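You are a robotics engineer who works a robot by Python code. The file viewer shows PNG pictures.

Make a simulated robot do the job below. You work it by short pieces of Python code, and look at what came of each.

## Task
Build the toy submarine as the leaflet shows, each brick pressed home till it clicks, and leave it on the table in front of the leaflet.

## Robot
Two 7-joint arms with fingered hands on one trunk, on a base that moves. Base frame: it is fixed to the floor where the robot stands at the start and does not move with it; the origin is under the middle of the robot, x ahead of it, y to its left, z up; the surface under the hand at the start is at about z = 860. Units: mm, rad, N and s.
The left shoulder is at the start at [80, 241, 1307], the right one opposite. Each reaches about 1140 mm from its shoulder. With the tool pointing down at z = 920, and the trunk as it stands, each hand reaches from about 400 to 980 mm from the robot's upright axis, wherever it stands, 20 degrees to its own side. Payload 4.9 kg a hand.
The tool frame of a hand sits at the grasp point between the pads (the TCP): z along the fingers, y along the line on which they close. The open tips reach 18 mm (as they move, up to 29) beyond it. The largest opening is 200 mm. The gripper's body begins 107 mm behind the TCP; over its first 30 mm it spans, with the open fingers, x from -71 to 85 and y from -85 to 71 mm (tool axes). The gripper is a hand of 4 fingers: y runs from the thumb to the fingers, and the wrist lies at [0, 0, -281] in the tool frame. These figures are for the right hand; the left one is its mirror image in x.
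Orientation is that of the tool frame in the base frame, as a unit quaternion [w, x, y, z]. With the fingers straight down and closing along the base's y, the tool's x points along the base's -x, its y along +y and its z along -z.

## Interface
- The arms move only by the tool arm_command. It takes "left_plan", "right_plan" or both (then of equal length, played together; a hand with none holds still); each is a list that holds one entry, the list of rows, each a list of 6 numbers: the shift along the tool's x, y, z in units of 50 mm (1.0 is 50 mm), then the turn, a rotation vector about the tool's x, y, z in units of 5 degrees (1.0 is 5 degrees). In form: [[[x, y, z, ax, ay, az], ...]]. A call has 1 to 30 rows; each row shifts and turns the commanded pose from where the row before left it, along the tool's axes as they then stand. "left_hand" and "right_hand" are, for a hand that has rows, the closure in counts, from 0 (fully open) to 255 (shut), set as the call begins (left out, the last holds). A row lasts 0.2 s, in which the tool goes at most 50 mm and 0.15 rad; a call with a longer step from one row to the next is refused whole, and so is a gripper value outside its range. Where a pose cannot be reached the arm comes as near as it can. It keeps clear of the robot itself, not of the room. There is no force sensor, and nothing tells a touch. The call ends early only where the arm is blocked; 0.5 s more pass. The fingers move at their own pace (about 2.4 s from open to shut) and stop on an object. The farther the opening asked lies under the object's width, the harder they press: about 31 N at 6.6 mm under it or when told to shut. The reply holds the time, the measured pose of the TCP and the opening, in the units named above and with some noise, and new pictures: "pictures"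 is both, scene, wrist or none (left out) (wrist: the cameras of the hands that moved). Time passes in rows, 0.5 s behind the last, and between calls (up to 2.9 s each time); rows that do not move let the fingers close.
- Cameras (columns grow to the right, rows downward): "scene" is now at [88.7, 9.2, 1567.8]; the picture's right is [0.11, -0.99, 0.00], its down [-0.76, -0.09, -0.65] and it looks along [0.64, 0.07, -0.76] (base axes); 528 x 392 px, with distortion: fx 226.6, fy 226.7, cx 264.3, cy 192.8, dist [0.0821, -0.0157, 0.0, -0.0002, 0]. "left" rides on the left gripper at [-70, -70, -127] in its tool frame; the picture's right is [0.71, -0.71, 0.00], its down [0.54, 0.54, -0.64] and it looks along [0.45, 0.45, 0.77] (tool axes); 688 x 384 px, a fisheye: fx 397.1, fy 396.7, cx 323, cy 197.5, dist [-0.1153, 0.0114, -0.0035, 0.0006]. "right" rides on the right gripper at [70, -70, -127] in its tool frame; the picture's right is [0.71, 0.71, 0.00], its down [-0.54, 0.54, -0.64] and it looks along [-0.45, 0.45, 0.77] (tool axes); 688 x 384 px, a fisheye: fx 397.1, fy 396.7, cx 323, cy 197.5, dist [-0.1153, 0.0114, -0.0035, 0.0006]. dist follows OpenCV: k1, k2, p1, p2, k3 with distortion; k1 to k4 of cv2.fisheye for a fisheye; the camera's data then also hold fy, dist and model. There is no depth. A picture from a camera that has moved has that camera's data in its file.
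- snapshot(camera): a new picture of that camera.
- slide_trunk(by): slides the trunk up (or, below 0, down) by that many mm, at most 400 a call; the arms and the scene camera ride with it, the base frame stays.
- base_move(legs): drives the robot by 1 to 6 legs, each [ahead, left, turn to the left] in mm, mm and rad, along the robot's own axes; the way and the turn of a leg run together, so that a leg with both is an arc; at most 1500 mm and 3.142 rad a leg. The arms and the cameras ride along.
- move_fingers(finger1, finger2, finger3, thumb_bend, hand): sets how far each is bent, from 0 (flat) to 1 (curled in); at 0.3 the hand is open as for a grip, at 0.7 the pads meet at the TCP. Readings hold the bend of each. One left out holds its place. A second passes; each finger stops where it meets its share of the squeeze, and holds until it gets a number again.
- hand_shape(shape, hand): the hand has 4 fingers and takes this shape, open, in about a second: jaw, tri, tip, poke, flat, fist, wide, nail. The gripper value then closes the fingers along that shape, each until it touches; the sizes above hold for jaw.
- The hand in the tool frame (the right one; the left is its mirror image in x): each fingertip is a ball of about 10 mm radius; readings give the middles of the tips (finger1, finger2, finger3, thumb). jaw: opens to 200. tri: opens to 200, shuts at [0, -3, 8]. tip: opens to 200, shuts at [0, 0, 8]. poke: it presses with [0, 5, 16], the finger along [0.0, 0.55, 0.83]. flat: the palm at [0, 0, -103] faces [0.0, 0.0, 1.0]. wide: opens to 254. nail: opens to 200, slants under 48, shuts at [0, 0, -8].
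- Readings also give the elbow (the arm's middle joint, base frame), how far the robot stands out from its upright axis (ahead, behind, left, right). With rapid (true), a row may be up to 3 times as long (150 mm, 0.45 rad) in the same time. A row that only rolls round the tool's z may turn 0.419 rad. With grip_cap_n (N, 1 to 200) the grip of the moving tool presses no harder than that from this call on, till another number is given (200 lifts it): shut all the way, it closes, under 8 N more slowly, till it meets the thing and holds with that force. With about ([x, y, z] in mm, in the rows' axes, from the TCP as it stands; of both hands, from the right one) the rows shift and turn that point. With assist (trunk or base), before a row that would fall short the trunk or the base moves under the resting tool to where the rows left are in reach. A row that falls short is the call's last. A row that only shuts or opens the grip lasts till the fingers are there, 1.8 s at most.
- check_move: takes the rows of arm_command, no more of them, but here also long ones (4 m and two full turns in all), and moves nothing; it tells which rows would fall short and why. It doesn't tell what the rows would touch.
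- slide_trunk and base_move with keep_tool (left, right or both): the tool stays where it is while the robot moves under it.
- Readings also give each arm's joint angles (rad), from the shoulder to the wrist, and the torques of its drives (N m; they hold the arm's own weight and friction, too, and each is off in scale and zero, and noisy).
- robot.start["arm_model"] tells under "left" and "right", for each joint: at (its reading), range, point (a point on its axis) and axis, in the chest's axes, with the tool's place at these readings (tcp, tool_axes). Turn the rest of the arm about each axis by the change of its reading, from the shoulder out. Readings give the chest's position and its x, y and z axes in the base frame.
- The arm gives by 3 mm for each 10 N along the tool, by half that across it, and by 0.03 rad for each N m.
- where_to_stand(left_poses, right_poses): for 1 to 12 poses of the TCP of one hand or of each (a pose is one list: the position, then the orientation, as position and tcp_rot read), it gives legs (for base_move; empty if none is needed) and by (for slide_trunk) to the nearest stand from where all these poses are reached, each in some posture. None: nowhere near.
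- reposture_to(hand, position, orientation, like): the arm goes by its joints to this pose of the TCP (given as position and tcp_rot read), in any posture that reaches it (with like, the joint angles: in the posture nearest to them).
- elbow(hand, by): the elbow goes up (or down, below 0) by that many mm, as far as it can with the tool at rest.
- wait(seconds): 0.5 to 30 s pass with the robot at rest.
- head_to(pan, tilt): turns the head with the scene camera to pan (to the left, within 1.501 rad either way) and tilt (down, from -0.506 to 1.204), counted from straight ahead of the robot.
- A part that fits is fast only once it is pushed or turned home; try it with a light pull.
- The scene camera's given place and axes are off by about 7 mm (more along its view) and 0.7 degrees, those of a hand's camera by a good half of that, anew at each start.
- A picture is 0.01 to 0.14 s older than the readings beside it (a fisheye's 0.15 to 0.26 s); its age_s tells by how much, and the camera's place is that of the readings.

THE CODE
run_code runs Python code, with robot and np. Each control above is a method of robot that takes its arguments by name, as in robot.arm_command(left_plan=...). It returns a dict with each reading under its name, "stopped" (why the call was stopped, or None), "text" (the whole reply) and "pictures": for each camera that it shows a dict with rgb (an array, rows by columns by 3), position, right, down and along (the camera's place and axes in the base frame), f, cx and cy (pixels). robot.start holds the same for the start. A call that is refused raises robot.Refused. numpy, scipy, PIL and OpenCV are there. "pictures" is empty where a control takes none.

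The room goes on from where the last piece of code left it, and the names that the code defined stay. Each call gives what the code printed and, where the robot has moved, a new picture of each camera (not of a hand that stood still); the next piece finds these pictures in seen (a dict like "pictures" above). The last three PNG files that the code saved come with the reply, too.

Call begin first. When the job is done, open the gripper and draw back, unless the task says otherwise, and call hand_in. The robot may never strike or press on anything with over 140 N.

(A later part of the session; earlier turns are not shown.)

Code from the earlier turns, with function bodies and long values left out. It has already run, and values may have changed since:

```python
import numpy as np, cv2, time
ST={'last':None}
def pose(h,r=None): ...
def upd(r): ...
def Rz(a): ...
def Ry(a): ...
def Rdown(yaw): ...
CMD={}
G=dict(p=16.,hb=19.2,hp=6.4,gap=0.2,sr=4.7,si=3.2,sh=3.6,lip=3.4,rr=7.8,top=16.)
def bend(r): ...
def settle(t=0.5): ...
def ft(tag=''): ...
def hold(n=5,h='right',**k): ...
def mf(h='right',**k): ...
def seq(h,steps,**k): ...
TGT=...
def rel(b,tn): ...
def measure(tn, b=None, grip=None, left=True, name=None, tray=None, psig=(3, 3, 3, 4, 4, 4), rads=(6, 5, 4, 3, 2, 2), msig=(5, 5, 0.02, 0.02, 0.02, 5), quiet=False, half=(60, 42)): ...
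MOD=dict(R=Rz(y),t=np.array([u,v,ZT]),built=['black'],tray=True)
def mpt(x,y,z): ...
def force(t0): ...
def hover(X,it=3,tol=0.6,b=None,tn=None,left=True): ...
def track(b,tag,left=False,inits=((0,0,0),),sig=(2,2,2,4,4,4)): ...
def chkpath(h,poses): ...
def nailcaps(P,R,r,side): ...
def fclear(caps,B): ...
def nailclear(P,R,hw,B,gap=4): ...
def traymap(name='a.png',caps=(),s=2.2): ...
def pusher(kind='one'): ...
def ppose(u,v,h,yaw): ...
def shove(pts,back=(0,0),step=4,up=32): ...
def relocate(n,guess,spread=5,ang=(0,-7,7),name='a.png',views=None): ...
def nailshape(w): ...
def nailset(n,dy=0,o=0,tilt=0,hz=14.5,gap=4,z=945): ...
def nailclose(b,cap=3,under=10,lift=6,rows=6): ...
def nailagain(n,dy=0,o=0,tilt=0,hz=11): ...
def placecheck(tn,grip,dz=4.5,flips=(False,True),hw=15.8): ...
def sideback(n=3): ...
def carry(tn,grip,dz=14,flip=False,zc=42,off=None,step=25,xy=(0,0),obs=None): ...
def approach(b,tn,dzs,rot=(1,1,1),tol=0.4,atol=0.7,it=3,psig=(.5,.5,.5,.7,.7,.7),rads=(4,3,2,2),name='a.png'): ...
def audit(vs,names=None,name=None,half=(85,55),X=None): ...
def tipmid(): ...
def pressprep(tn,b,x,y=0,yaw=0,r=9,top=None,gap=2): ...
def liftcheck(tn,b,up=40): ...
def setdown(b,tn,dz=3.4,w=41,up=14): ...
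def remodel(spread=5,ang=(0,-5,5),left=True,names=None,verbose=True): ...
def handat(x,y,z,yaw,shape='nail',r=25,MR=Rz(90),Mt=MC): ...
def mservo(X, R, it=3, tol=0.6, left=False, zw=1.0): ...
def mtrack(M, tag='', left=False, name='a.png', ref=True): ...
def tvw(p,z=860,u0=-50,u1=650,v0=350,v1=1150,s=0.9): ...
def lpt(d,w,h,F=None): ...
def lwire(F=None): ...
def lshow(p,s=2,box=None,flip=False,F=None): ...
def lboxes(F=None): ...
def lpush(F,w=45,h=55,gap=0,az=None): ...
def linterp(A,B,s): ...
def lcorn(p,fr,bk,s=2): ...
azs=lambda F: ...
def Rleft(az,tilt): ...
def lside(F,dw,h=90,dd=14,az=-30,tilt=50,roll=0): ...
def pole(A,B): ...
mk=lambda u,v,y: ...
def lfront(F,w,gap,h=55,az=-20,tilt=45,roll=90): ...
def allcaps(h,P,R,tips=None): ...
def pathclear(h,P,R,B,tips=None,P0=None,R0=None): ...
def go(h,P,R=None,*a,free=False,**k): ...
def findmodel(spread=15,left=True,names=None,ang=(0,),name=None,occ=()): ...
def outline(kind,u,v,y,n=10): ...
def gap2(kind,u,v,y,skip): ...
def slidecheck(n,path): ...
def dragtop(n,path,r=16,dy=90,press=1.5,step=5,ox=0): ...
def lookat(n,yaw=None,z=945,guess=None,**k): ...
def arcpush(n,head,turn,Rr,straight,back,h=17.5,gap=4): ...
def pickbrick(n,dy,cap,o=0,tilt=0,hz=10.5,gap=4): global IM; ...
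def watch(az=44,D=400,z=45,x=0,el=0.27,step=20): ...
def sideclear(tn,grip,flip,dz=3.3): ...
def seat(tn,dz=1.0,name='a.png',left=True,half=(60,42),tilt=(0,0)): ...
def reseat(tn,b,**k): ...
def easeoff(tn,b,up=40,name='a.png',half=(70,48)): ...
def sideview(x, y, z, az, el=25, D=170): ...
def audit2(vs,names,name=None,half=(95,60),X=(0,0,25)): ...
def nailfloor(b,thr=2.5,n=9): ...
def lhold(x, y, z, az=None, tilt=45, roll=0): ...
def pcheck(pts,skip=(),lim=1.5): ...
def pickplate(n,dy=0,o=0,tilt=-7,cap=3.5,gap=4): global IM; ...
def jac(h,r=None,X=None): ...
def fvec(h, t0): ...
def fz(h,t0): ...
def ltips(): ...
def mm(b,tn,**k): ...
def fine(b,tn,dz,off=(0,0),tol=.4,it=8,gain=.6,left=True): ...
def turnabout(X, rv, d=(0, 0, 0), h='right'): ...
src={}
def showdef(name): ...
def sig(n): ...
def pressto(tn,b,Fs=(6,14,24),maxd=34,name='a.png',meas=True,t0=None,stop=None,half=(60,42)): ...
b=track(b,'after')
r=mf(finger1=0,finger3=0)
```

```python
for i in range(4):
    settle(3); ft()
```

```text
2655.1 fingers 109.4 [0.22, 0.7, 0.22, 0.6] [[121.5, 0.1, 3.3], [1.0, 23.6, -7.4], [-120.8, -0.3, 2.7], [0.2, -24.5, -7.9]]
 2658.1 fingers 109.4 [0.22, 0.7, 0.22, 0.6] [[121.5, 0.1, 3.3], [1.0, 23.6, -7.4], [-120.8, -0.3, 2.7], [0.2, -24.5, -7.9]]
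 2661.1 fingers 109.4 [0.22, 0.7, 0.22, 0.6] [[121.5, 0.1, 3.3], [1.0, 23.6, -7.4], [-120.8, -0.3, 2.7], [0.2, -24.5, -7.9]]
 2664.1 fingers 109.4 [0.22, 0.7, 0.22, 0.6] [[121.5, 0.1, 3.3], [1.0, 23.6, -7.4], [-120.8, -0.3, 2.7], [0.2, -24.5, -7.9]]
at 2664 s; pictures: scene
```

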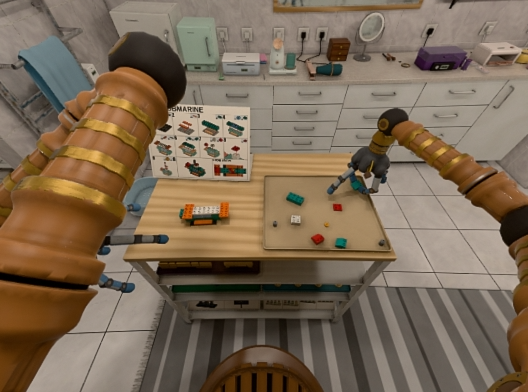

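```python
for i in range(5):
    mf(finger1=0,finger3=0); ft()
b=track(b,'after')
```

```text
2665.0 fingers 111.3 [0.21, 0.7, 0.21, 0.6] [[123.6, 0.0, 1.7], [1.0, 23.6, -7.4], [-123.3, -0.5, 2.9], [0.2, -24.5, -7.9]]
 2665.9 fingers 114.7 [0.18, 0.7, 0.18, 0.6] [[127.2, -0.1, -0.8], [1.0, 23.6, -7.4], [-128.3, -0.2, -0.8], [0.2, -24.5, -7.9]]
 2666.8 fingers 119.1 [0.15, 0.7, 0.15, 0.6] [[132.8, 0.7, -4.1], [1.0, 23.6, -7.4], [-132.8, -0.7, -4.8], [0.2, -24.5, -7.9]]
 2667.7 fingers 125.2 [0.11, 0.7, 0.1, 0.6] [[138.3, -0.3, -9.3], [1.0, 23.6, -7.4], [-138.8, 0.5, -9.7], [0.2, -24.5, -7.9]]
 2668.6 fingers 125.6 [0.11, 0.7, 0.04, 0.6] [[138.3, -0.3, -9.3], [1.0, 23.6, -7.4], [-140.7, 0.1, -9.9], [0.2, -24.5, -7.9]]
after t 2668.6 sc 55 z 25.5 in tool [ 3.21 -0.09  5.93] rot [-1.05 -0.01  0.  ] tips [23.6 -7.4] [-24.5  -7.9] ball h 38.8 J [24.19, 16.2]
at 2669 s; pictures: scene, right
```

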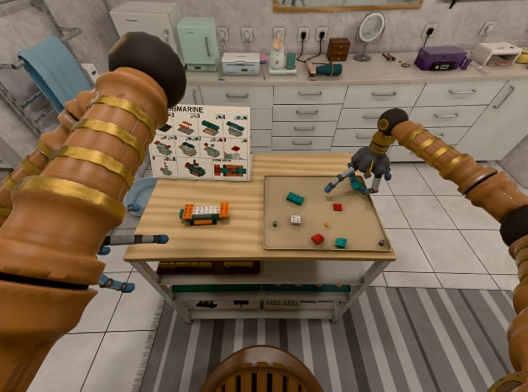

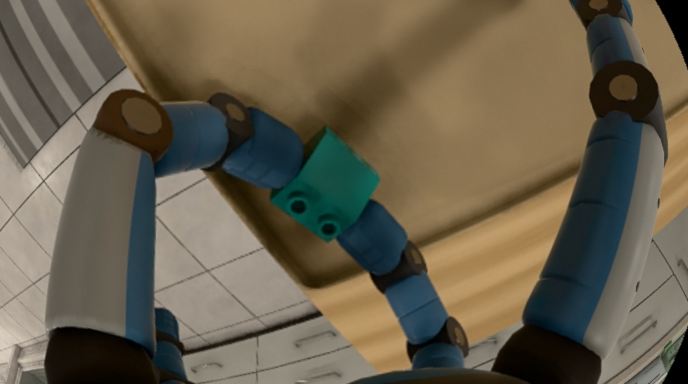

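```python
mf(finger1=0,finger3=0); ft()
sideclear('slR',b.grip,0)
seq('right',[[0,0,6]]+[[0,0,10]]*6)
R=CMD['right'][1]
go('right',[220,200,CMD['right'][0][2]+10],Rz(85)@R,step=18,astep=.1,quiet=True)
watch(44,410,x=-30,z=58)
b=carry('slR',b.grip,dz=22,flip=0,zc=95,step=18)
```

```text
2669.5 fingers 125.6 [0.11, 0.7, 0.04, 0.6] [[138.3, -0.3, -9.3], [1.0, 23.6, -7.4], [-140.7, 0.1, -9.9], [0.2, -24.5, -7.9]]
side clearance [(68.5, 'MorR'), (8.4, 'Mt23F')]
left err [0.8  1.27 1.09] [(57.1, 'table', 'th')]
slR off [-7.9  -1.84 23.85] ang [-0.36 -0.23 -0.09] | in tool [ 3.39 -0.47  5.39] | model moved [ 1.17 -0.43  0.01] | J [24.5, 17.34] cmd z-true -0.5
at 2683 s; pictures: scene, right, left, a.png
```

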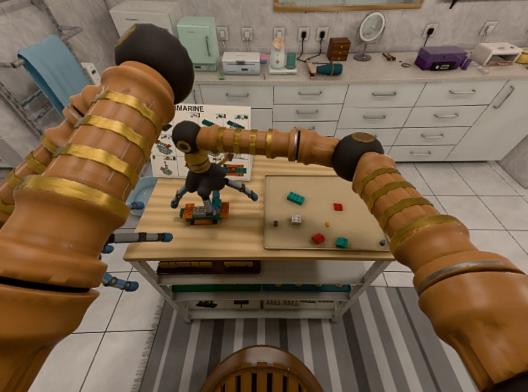

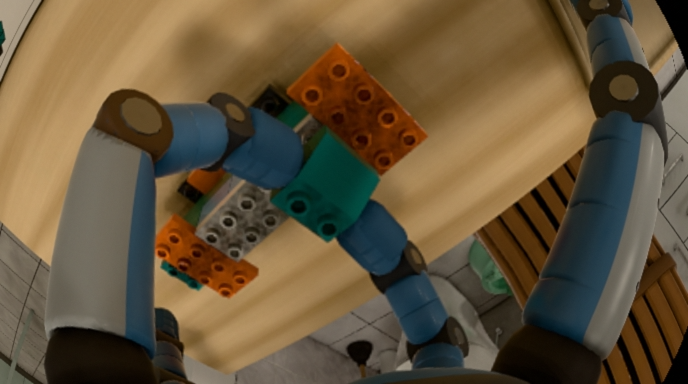

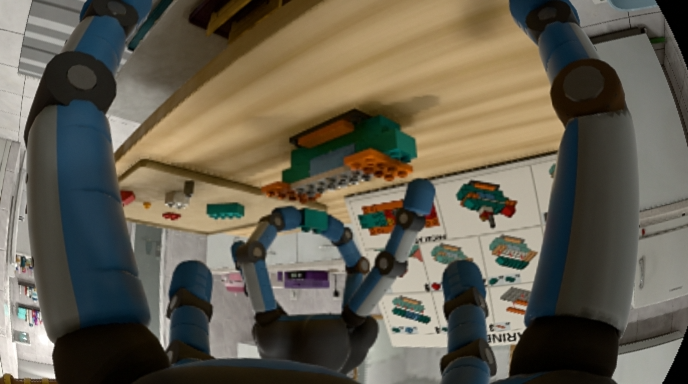

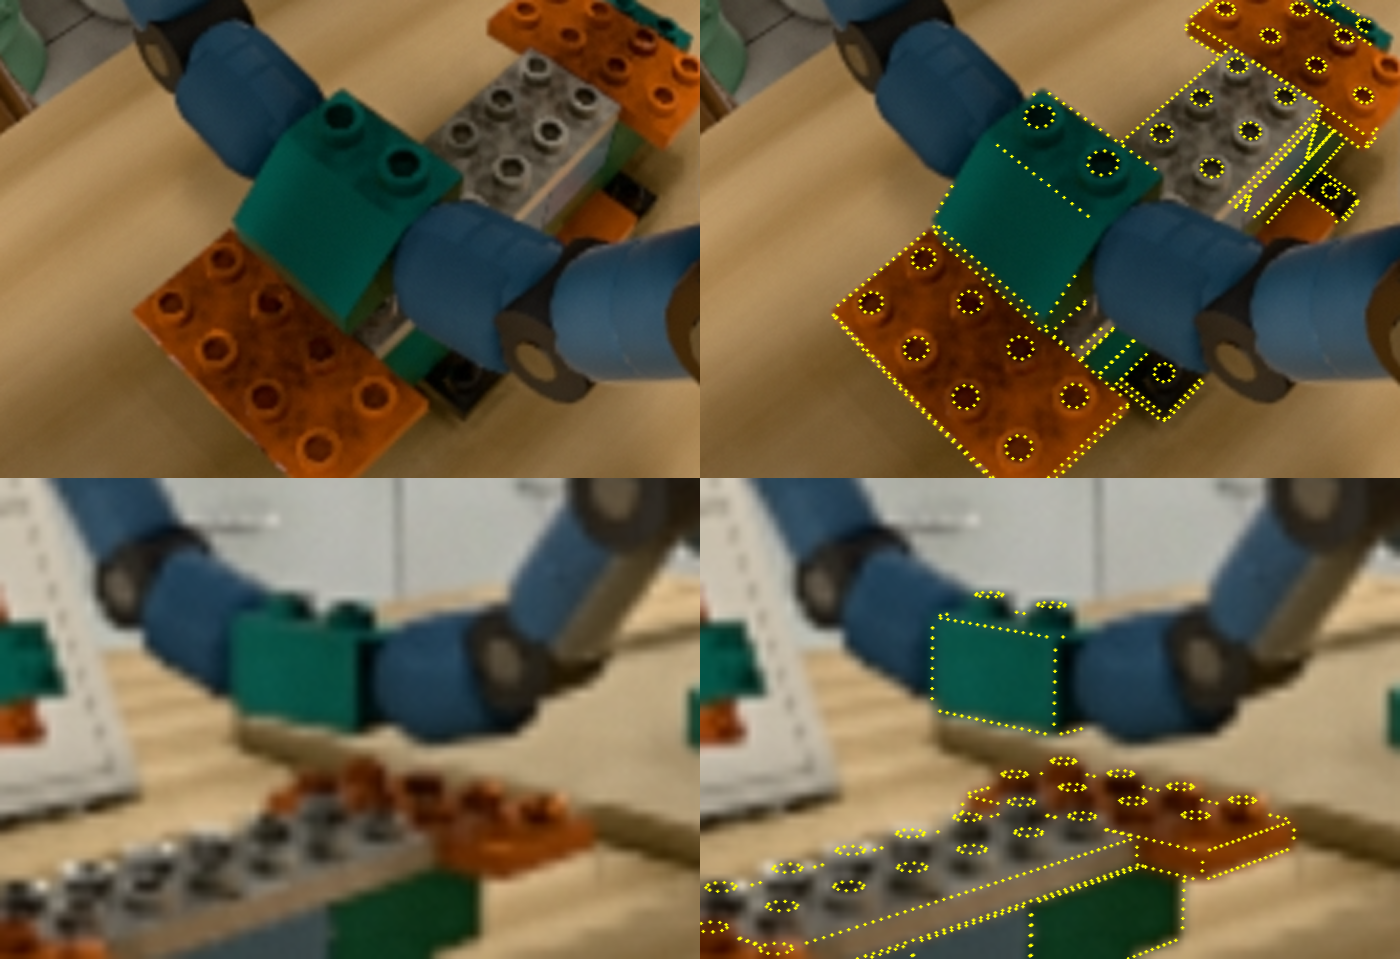

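```python
b=approach(b,'slR',((14,0,0),(7,0,0)))
b=fine(b,'slR',5.8,tol=.35,it=4)
t,e=rel(b,'slR')
assert np.abs(t[:2]).max()<.6 and np.abs(e).max()<1.2
b=setdown(b,'slR',dz=2.8,w=41,up=18)
```

```text
slR off [ 0.37  0.25 14.13] ang [-0.49 -0.24 -0.03] | in tool [ 3.35 -0.47  5.42] | model moved [ 0.3  -0.56 -0.03] | J [24.54, 16.99] cmd z-true -0.7
slR off [-0.07  0.69  6.91] ang [-0.04  0.31 -0.05] | in tool [ 3.35 -0.42  5.47] | model moved [-0.    0.23  0.03] | J [24.65, 16.77] cmd z-true -0.6
slR off [ 0.1  -0.02  7.63] ang [-0.07  0.35 -0.02] | in tool [ 3.34 -0.44  5.48] | model moved [-0.47 -0.97 -0.09] | J [24.21, 16.83] cmd z-true -1.3
slR off [-0.35 -0.12  6.24] ang [-0.08 -0.2  -0.12] | in tool [ 3.35 -0.5   5.45] | model moved [-0.49  1.24 -0.02] | J [24.45, 16.81] cmd z-true -1.0
slR off [-0.33 -0.16  6.26] ang [-0.14 -0.17 -0.13] | in tool [ 3.36 -0.53  5.45] | model moved [-0.03 -0.17  0.  ] | J [24.37, 16.85] cmd z-true -1.3
slR off [-0.05  0.19  4.38] ang [-0.25 -0.3  -0.19] | in tool [ 3.43 -0.64  5.25] | model moved [1.45 0.51 0.09] | J [23.43, 16.45] cmd z-true -2.6
slR off [-0.01 -0.36  3.73] ang [-0.46 -0.   -0.33] | in tool [ 2.92 -0.18 22.32] | model moved [-0.87 -1.91 -0.05] | J [24.49, 17.04] cmd z-true -1.0
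at 2692 s; pictures: scene, right, a.png
```

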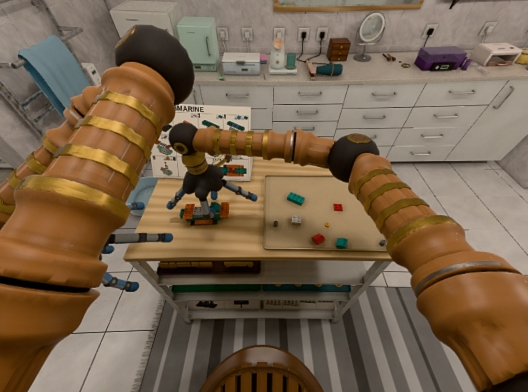

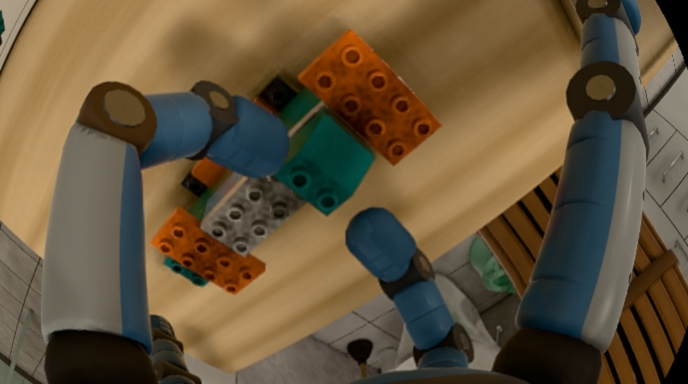

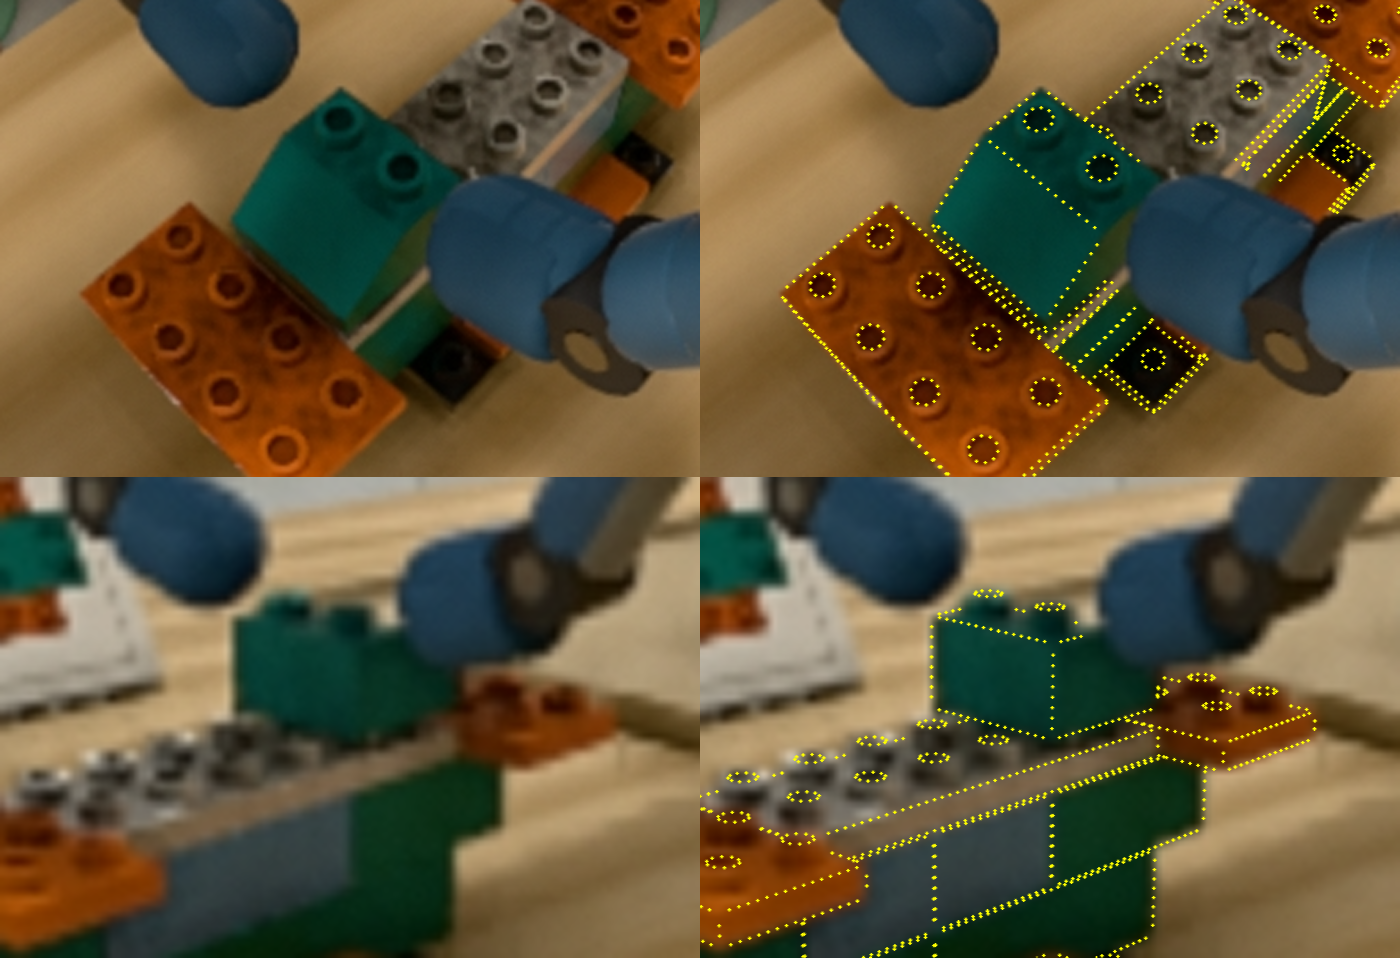

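```python
def rtips():
    t=np.array(ST['last']['right_fingertips']); return ((ST['m']['P']+t@ST['m']['R'].T)-MOD['t'])@MOD['R']
b=pressprep('slR',b,-59.5,0,yaw=-90,r=9)
print(rtips()[[1,3]])
```

```text
[0.0, 0.7, 0.0, 0.7] f2 [0.9, 9.6, 8.5] th [0.5, -9.9, 7.7]
slR off [-0.06 -0.11  3.64] ang [-0.18  0.15 -0.49] | in tool [ 0.86 12.23 58.07] | model moved [0.28 1.35 0.02] | J [23.98, 17.28] cmd z-true -0.5
slR off [-0.18  0.04  3.51] ang [ 0.15 -0.1  -0.49] | in tool [-0.01 11.25 44.87] | model moved [ 0.04 -0.35 -0.05] | J [23.25, 17.32] cmd z-true -0.9
slR off [-0.15  0.02  3.53] ang [ 0.21  0.24 -0.42] | in tool [ 0.45 11.05 44.59] | model moved [-0.99  0.79  0.08] | J [23.35, 17.23] cmd z-true -1.0
tips at [-59.32   0.15  91.23]
[[-49.57   0.33  90.82]
 [-69.07  -0.03  91.64]]
at 2703 s; pictures: scene, right
```

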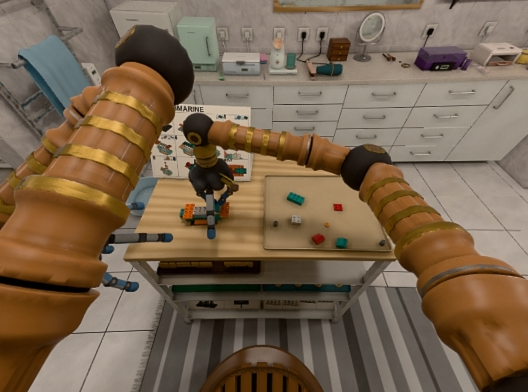

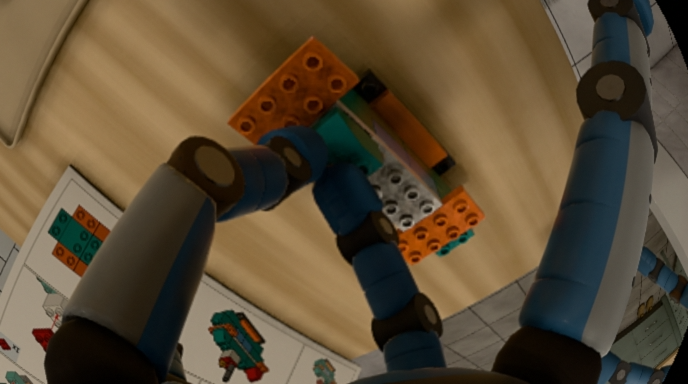

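```python
b=pressto('slR',b,(8,16)); print(rtips()[[1,3]])
```

```text
slR off [0.05 0.26 2.65] ang [ 0.51  0.72 -0.17] | in tool [ 0.81 12.5  34.56] | model moved [ 0.37  1.02 -0.03] | J [21.82, 15.09] cmd z-true -3.2
   down 13.2 F 7.1 [-0.88 -1.53 -2.14  0.39] tip [-59.69  -0.41  81.14] [-0.2, 11.5, 6.8] [0.5, -9.9, 7.7]
slR off [0.08 0.32 1.94] ang [-0.76  0.65 -0.19] | in tool [ 3.25 12.62 13.03] | model moved [ 0.21 -0.79 -1.05] | J [22.56, 16.19] cmd z-true -2.2
   down 34.4 F 3.5 [-0.21 -0.79 -1.04  0.15] tip [-59.63  -2.72  58.09] [0.6, 11.7, 8.8] [0.2, -10.0, 7.4]
[[-48.79  -2.35  57.37]
 [-70.48  -3.09  58.82]]
at 2718 s; pictures: scene, right, a.png
```

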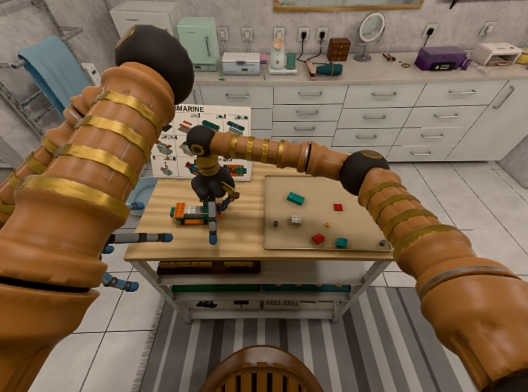

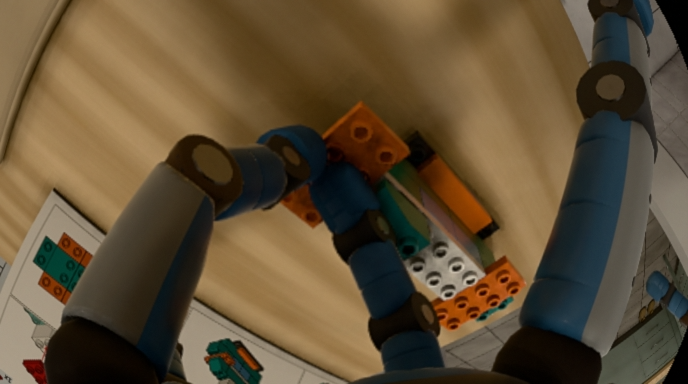

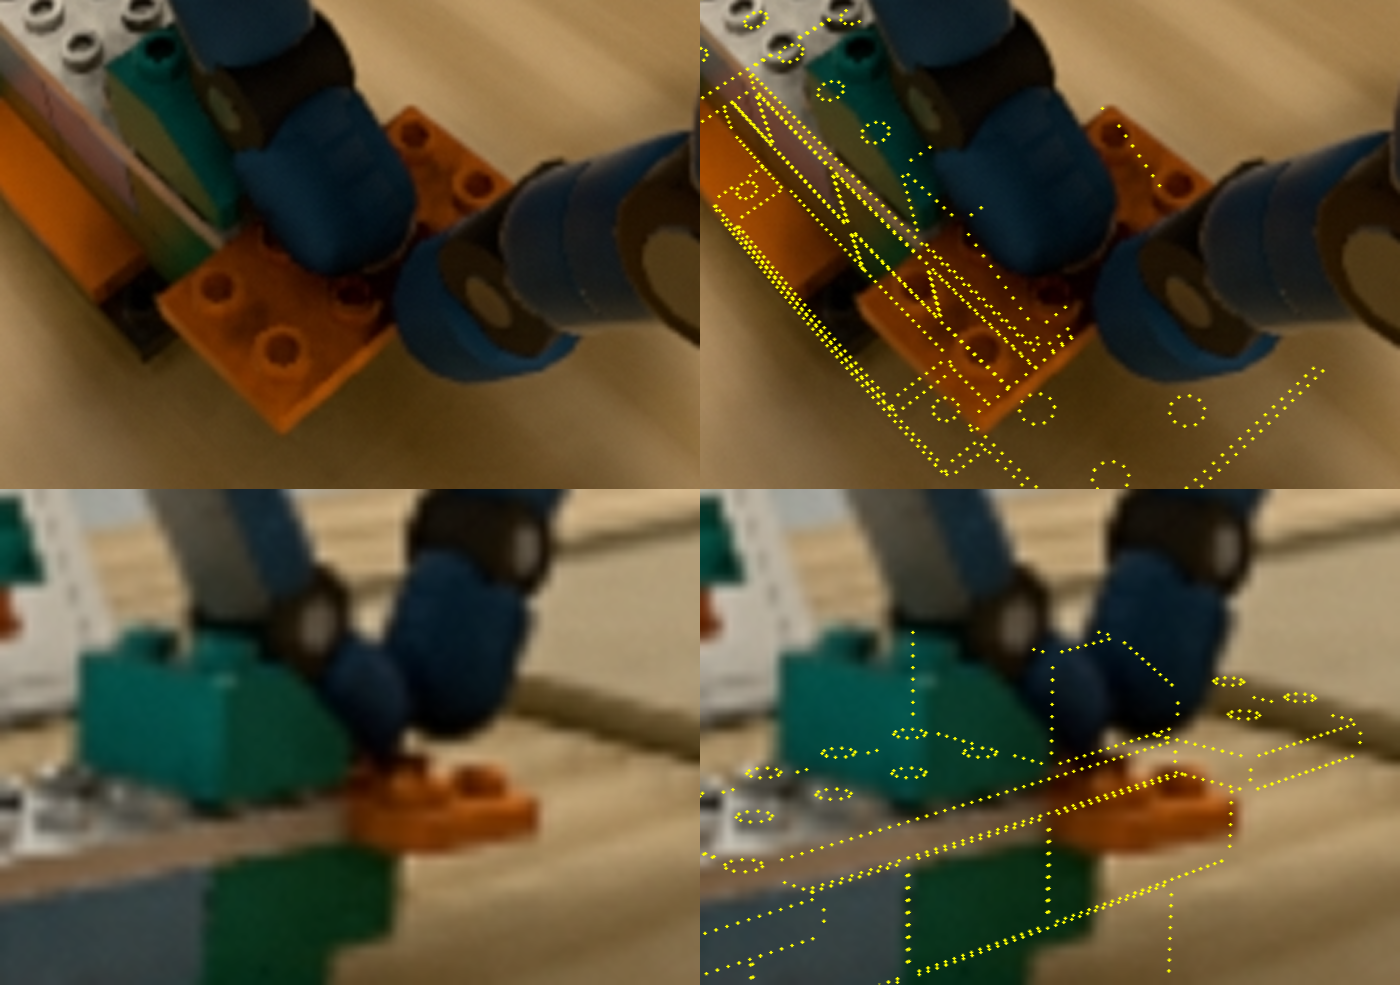

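```python
seq('right',[[0,0,1.5]]*4+[[0,0,2.5]]*4+[[0,0,5]]*3); seq('right',[[0,0,10]]*3); settle()
MOD['t']=MOD['t']+MOD['R']@[35,0,0]
vs=findmodel(spread=10,ang=(0,-4,4))
b=seat('slR',2.5,half=(90,60))
```

```text
model scores [96, 91, 87, 77] final 105 moved [-6.7 -4.6] at [145.67 682.41 860.77] yaw 99.4
slR off [-0.06  0.2   2.75] ang [ 0.89 -0.7  -0.03] | in tool [ 0.96 41.33 72.46] | model moved [ 0.85 -2.78 -0.09] | J [23.4, 16.84] cmd z-true -1.6
at 2725 s; pictures: scene, right, a.png
```

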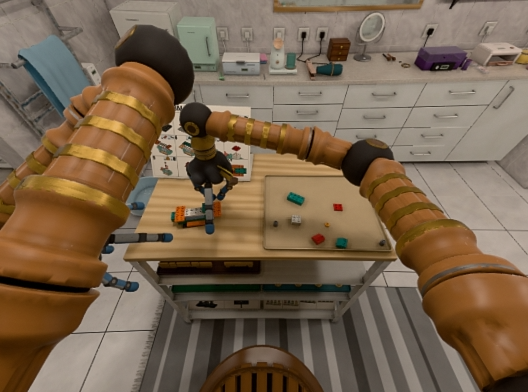

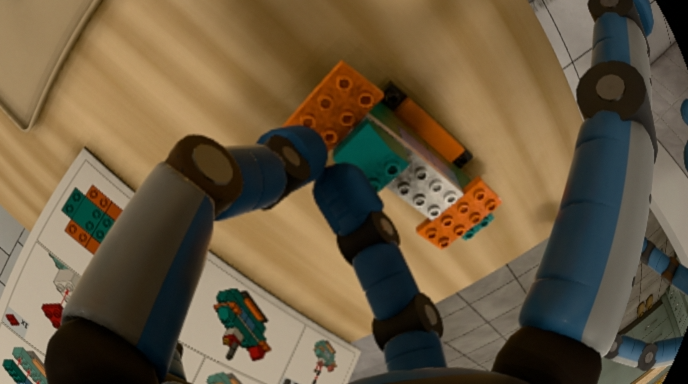

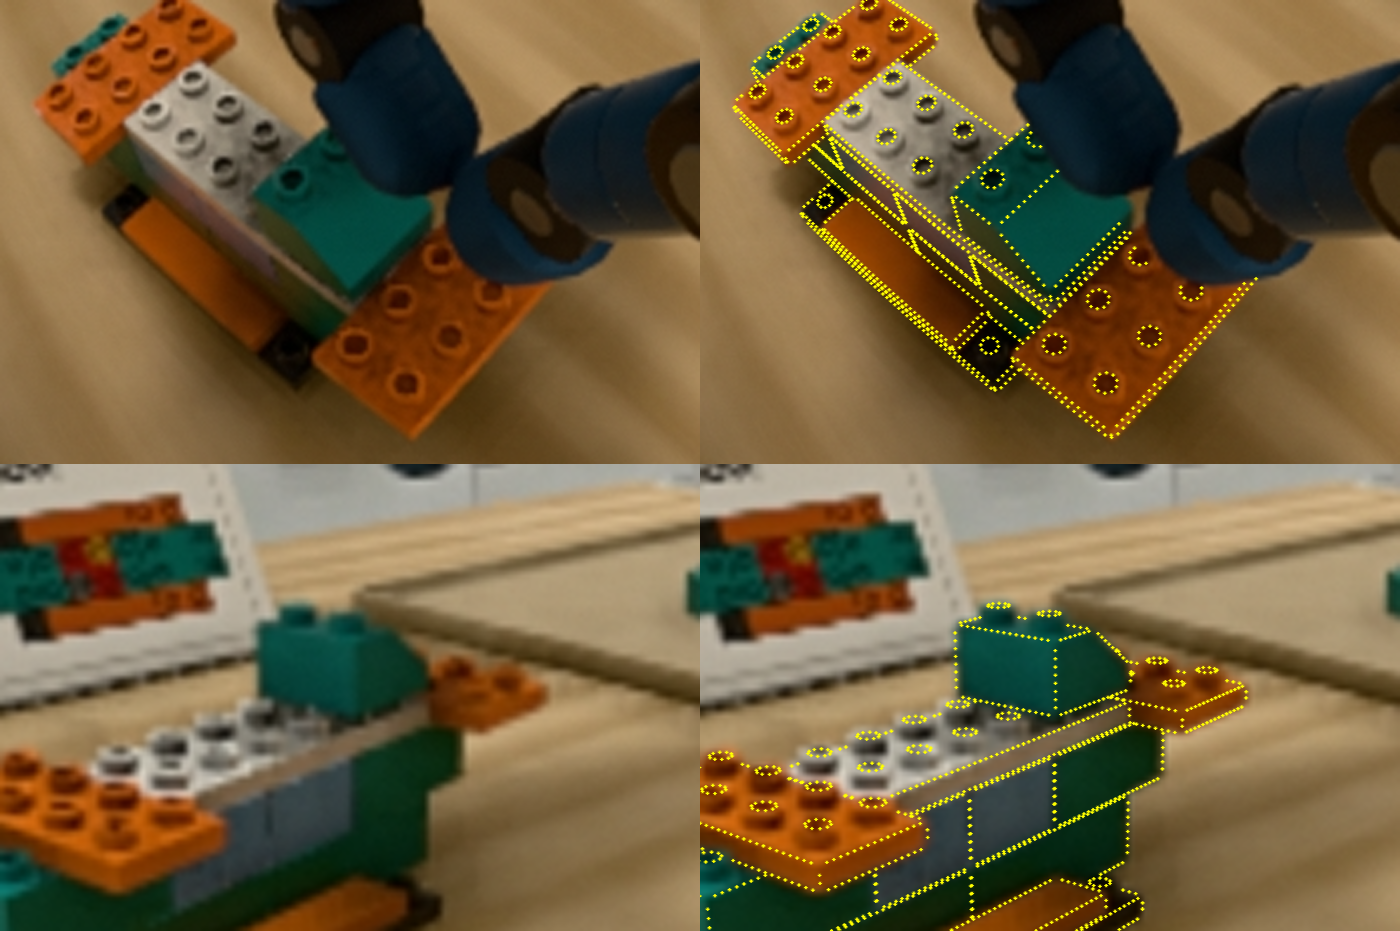

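```python
open('h39.py','w').write('''
def rtips():
    t=np.array(ST['last']['right_fingertips']); return ((ST['m']['P']+t@ST['m']['R'].T)-MOD['t'])@MOD['R']
def vballs(L,d=6.5,rho=10.3):
    B=np.array([-8-d,23.65+np.sqrt(rho**2-(np.hypot(d,8)-4.6)**2)]); a=np.arctan2(19.2-G['lip'],16)
    s=np.linspace(0,20,401); F=np.c_[rho*np.sin(a)+s*np.cos(a),19.2+rho*np.cos(a)-s*np.sin(a)]
    i=np.argmin(np.abs(np.linalg.norm(F-B,axis=1)-L)); return B,F[i]
def vprep(tn,b,r=14,d=6.5,gap=3,shape=True,extra=0):
    k,x0,_,z0,yw=TGT[tn]; sg=1 if yw==0 else -1
    if CMD['right'][0][2]<mpt(0,0,z0+70)[2]: go('right',CMD['right'][0]*[1,1,0]+[0,0,mpt(0,0,z0+72)[2]],quiet=True,step=20)
    if shape:
        if ST.get('slant',True) or ST['last']['right_shape']!='fingers': hold(1,grip_cap_n=200); upd(robot.hand_shape(shape='tip',hand='right')); ST['slant']=False
        mf(finger1=0,finger3=0,finger2=bend(r),thumb_bend=bend(r)); settle(1.5); ST['push']=r
    t=np.array(ST['last']['right_fingertips']); D=t[1]-t[3]; L=np.linalg.norm(D[1:]); B,F=vballs(L,d); dz=rel(b,tn)[0][2]
    W=[np.array([x0+sg*q[0],0,z0+dz+q[1]]) for q in (B,F)]; W.sort(key=lambda w:w[0])
    tilt=np.degrees(np.arctan2(W[1][2]-W[0][2],W[1][0]-W[0][0])+np.arctan2(D[2],D[1]))-sg*extra
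    R=MOD['R']@Ry(-tilt)@Rdown(-90); c=(t[1]+t[3])/2; M=(W[0]+W[1])/2
    print('tips',t[1],t[3],'L %.1f tilt %.1f'%(L,tilt),'want',W)
    go('right',mpt(*(M+[0,0,28]))-R@c+ST['off'],R,quiet=True,step=20,astep=.1); settle()
    b=measure(tn,b=b,quiet=True,psig=(.5,.5,1,2,2,1),rads=(4,3,2,2))
    b=hover(M+[0,0,12],b=b,tn=tn,it=1); b=hover(M+[0,0,gap],b=b,tn=tn,tol=.5); print('thumb,f2',rtips()[[3,1]]); return b
def gpress(tn,b,Fs,t0=None,zmin=None,name='a.png',half=(60,42),room=6):
    # guarded press: stops when the hand sinks further than the part can, or the force falls away
    if t0 is None:
        t0=np.array(ST['last']['right_joint torques']); ST['zmin']=pose('right')[0][2]-rel(b,tn)[0][2]-3-room
    ST['t0']=t0; d=0; F=force(t0); Fm=F; ok=True
    for Ft in Fs:
        while F<Ft-1.5:
            s=float(np.clip((Ft-F)/3.,1,2)); go('right',CMD['right'][0]-[0,0,s],quiet=True,step=2,tol=40); d+=s; F=force(t0); Fm=max(F,Fm)
            if pose('right')[0][2]<ST['zmin'] or (Fm>8 and F<Fm*.45) or d>36: print('GUARD z',pose('right')[0][2]-ST['zmin'],F,Fm); ok=False; break
        settle(); F=force(t0); b=reseat(tn,b,name=name,half=half)
        print('   down %.1f F %.1f room %.1f'%(d,F,pose('right')[0][2]-ST['zmin']),'thumb',rtips()[3],'f2',rtips()[1])
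        if not ok: break
    return b
''')
exec(open('h39.py').read()); src[39]=open('h39.py').read()
print(Rdown(-90), Ry(10))
b=vprep('slR',b)
b=measure('slR',b=b,quiet=True,psig=(.5,.5,1,2,2,1),rads=(4,3,2,2),name='a.png')
```

```text
[[-0.  1.  0.]
 [ 1.  0.  0.]
 [ 0.  0. -1.]] [[ 0.98  0.    0.17]
 [ 0.    1.    0.  ]
 [-0.17  0.    0.98]]
tips [ 0.4 14.8  8.1] [  0.3 -14.5   8.3] L 29.3 tilt 19.6 want [array([-61.05,   0.  ,  76.13]), array([-33.5 ,   0.  ,  86.18])]
slR off [0.14 0.16 2.8 ] ang [ 0.73 -0.62  0.18] | in tool [ -0.06 -18.77  61.92] | model moved [ 0.   -0.19 -0.08] | J [22.48, 16.95] cmd z-true -2.3
slR off [0.06 0.04 2.7 ] ang [ 0.74 -0.71  0.16] | in tool [  0.79 -13.96  44.22] | model moved [ 0.46  0.56 -0.01] | J [22.71, 17.08] cmd z-true -1.8
tips at [-46.69  -0.37  92.57]
slR off [0.05 0.   2.7 ] ang [ 0.52 -0.87  0.25] | in tool [  0.17 -11.53  35.88] | model moved [-0.63  0.29 -0.01] | J [22.42, 17.07] cmd z-true -1.5
slR off [0.06 0.01 2.8 ] ang [ 0.73 -0.97  0.22] | in tool [  0.5  -10.81  36.89] | model moved [ 1.11 -0.68  0.05] | J [22.16, 16.9] cmd z-true -2.1
slR off [0.03 0.07 2.7 ] ang [ 0.79 -0.89  0.28] | in tool [  0.93 -10.07  36.35] | model moved [-0.32  0.52 -0.09] | J [22.61, 16.68] cmd z-true -1.6
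tips at [-47.76  -0.5   83.85]
thumb,f2 [[-61.53  -0.57  78.85]
 [-33.98  -0.43  88.84]]
slR off [0.04 0.07 2.65] ang [ 0.81 -0.99  0.28] | in tool [  0.94 -10.1   36.38] | model moved [-0.02 -0.05 -0.  ] | J [22.61, 16.68] cmd z-true -1.6
at 2734 s; pictures: scene, right, a.png
```

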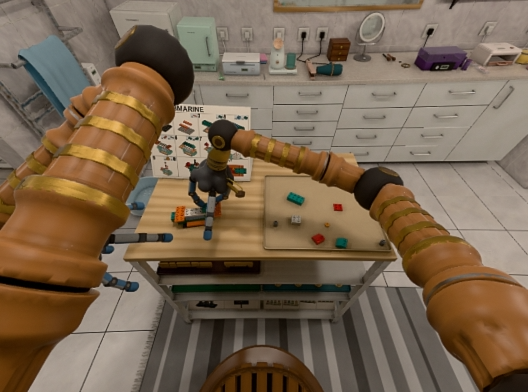

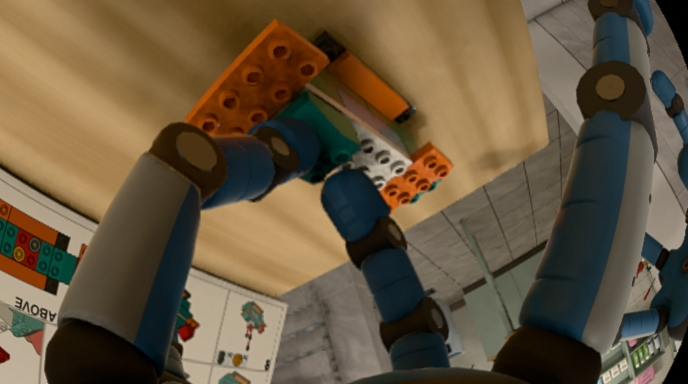

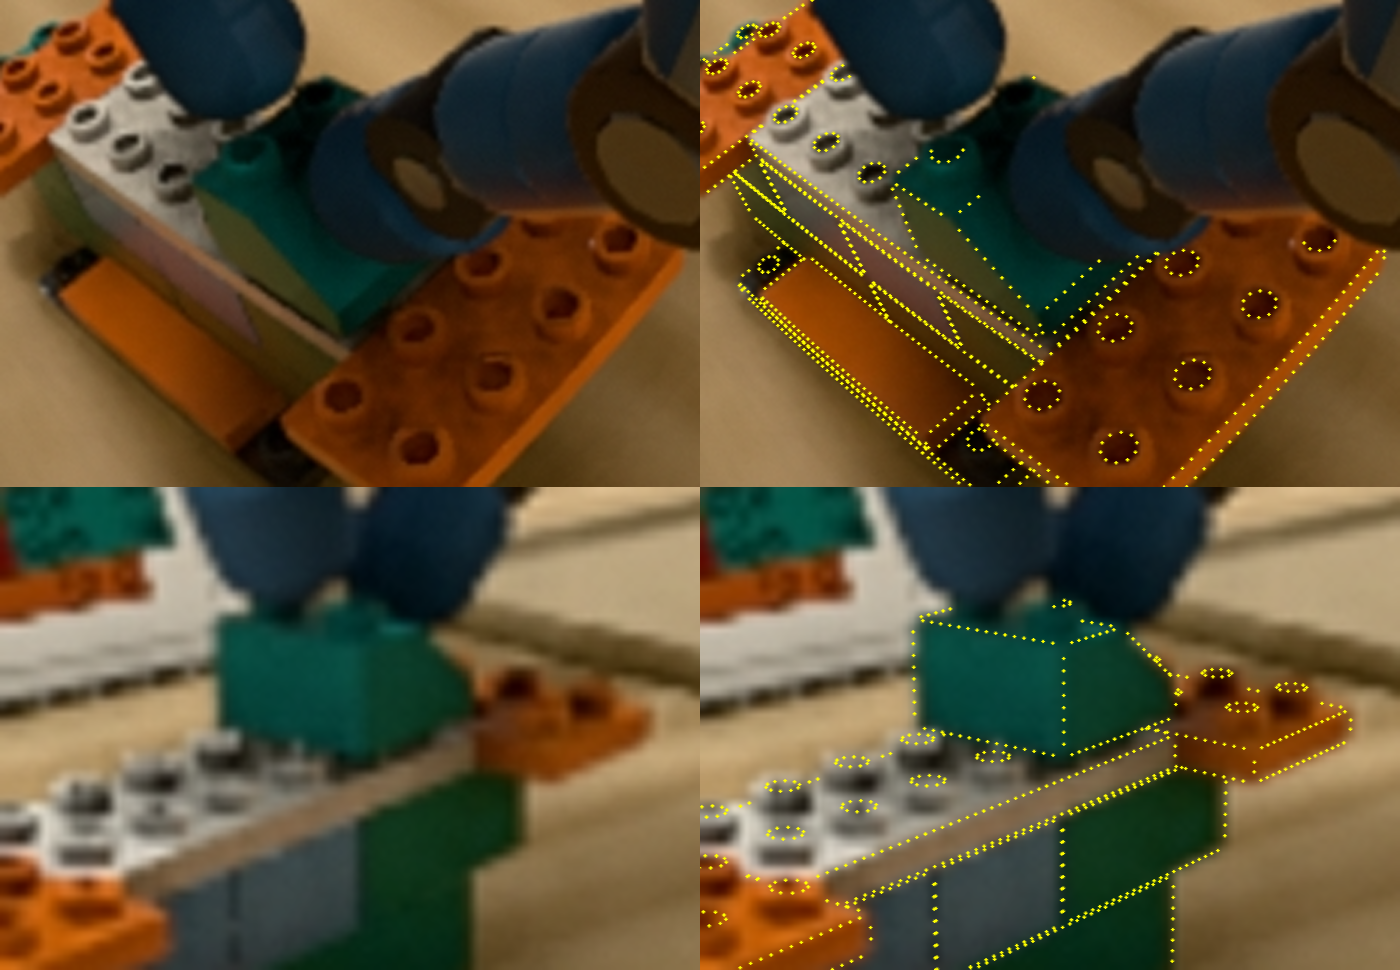

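```python
b=gpress('slR',b,(6,13))
```

```text
slR off [0.01 0.16 2.5 ] ang [0.99 0.3  0.18] | in tool [ 0.53 -7.4  32.1 ] | model moved [-0.27  0.74  0.16] | J [20.79, 14.83] cmd z-true -4.1
   down 7.5 F 6.2 room 5.2 thumb [-62.51  -0.56  74.55] f2 [-34.2   -0.44  84.18]
slR off [-0.07  0.09  1.86] ang [0.86 3.3  0.13] | in tool [ 0.73 -8.   30.6 ] | model moved [-0.03 -0.32 -0.05] | J [20.75, 13.66] cmd z-true -4.2
   down 9.5 F 10.1 room 2.5 thumb [-59.72  -0.04  73.75] f2 [-33.77  -1.06  81.66]
at 2738 s; pictures: scene, right, a.png
```

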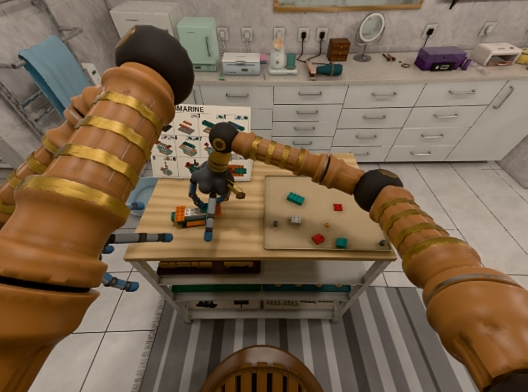

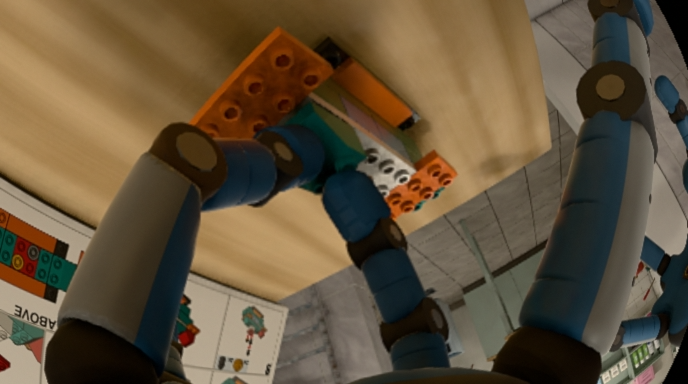

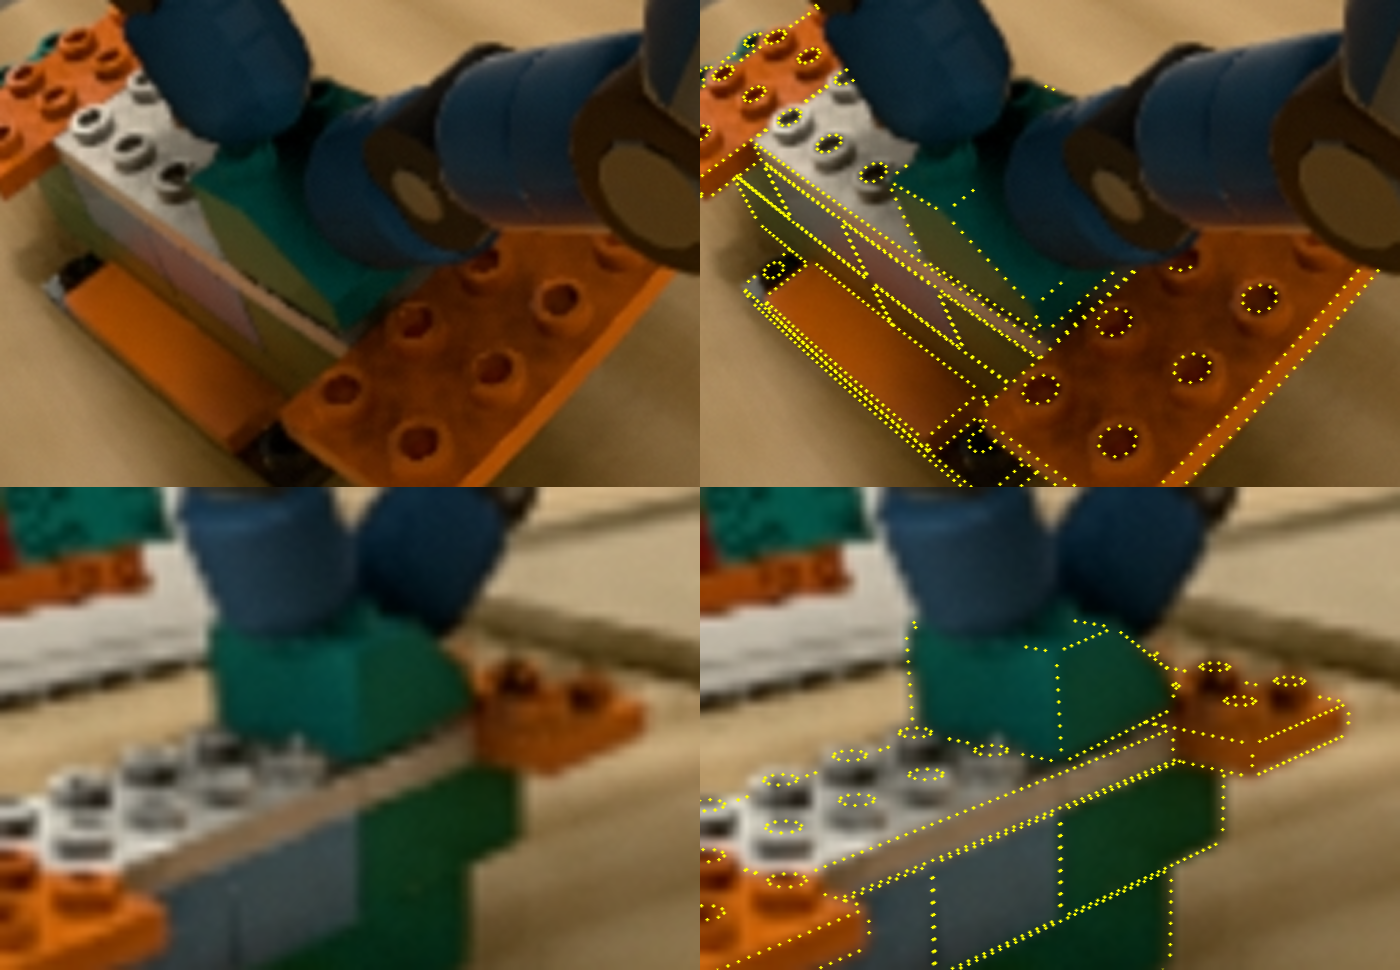

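```python
turnabout(rtips()[1],(0,-5,0)); settle()
ST['zmin']-=4
b=gpress('slR',b,(12,20),t0=ST['t0'])
```

```text
slR off [-0.25  0.66 -0.44] ang [ 1.49 -0.1   0.31] | in tool [  1.86 -12.65  28.32] | model moved [ 1.51 -2.77 -1.54] | J [20.48, 14.34] cmd z-true -4.3
   down 1.4 F 7.8 room 5.2 thumb [-60.31  -1.08  64.94] f2 [-29.58  -1.22  81.22]
slR off [-0.33 -0.22 -1.14] ang [-0.17 -0.62  0.06] | in tool [ 2.07 -8.75 27.19] | model moved [-2.24  2.42  0.73] | J [18.96, 11.02] cmd z-true -2.9
   down 3.4 F 18.9 room 5.2 thumb [-60.13  -2.25  67.44] f2 [-32.67  -1.81  77.07]
at 2743 s; pictures: scene, right, a.png
```

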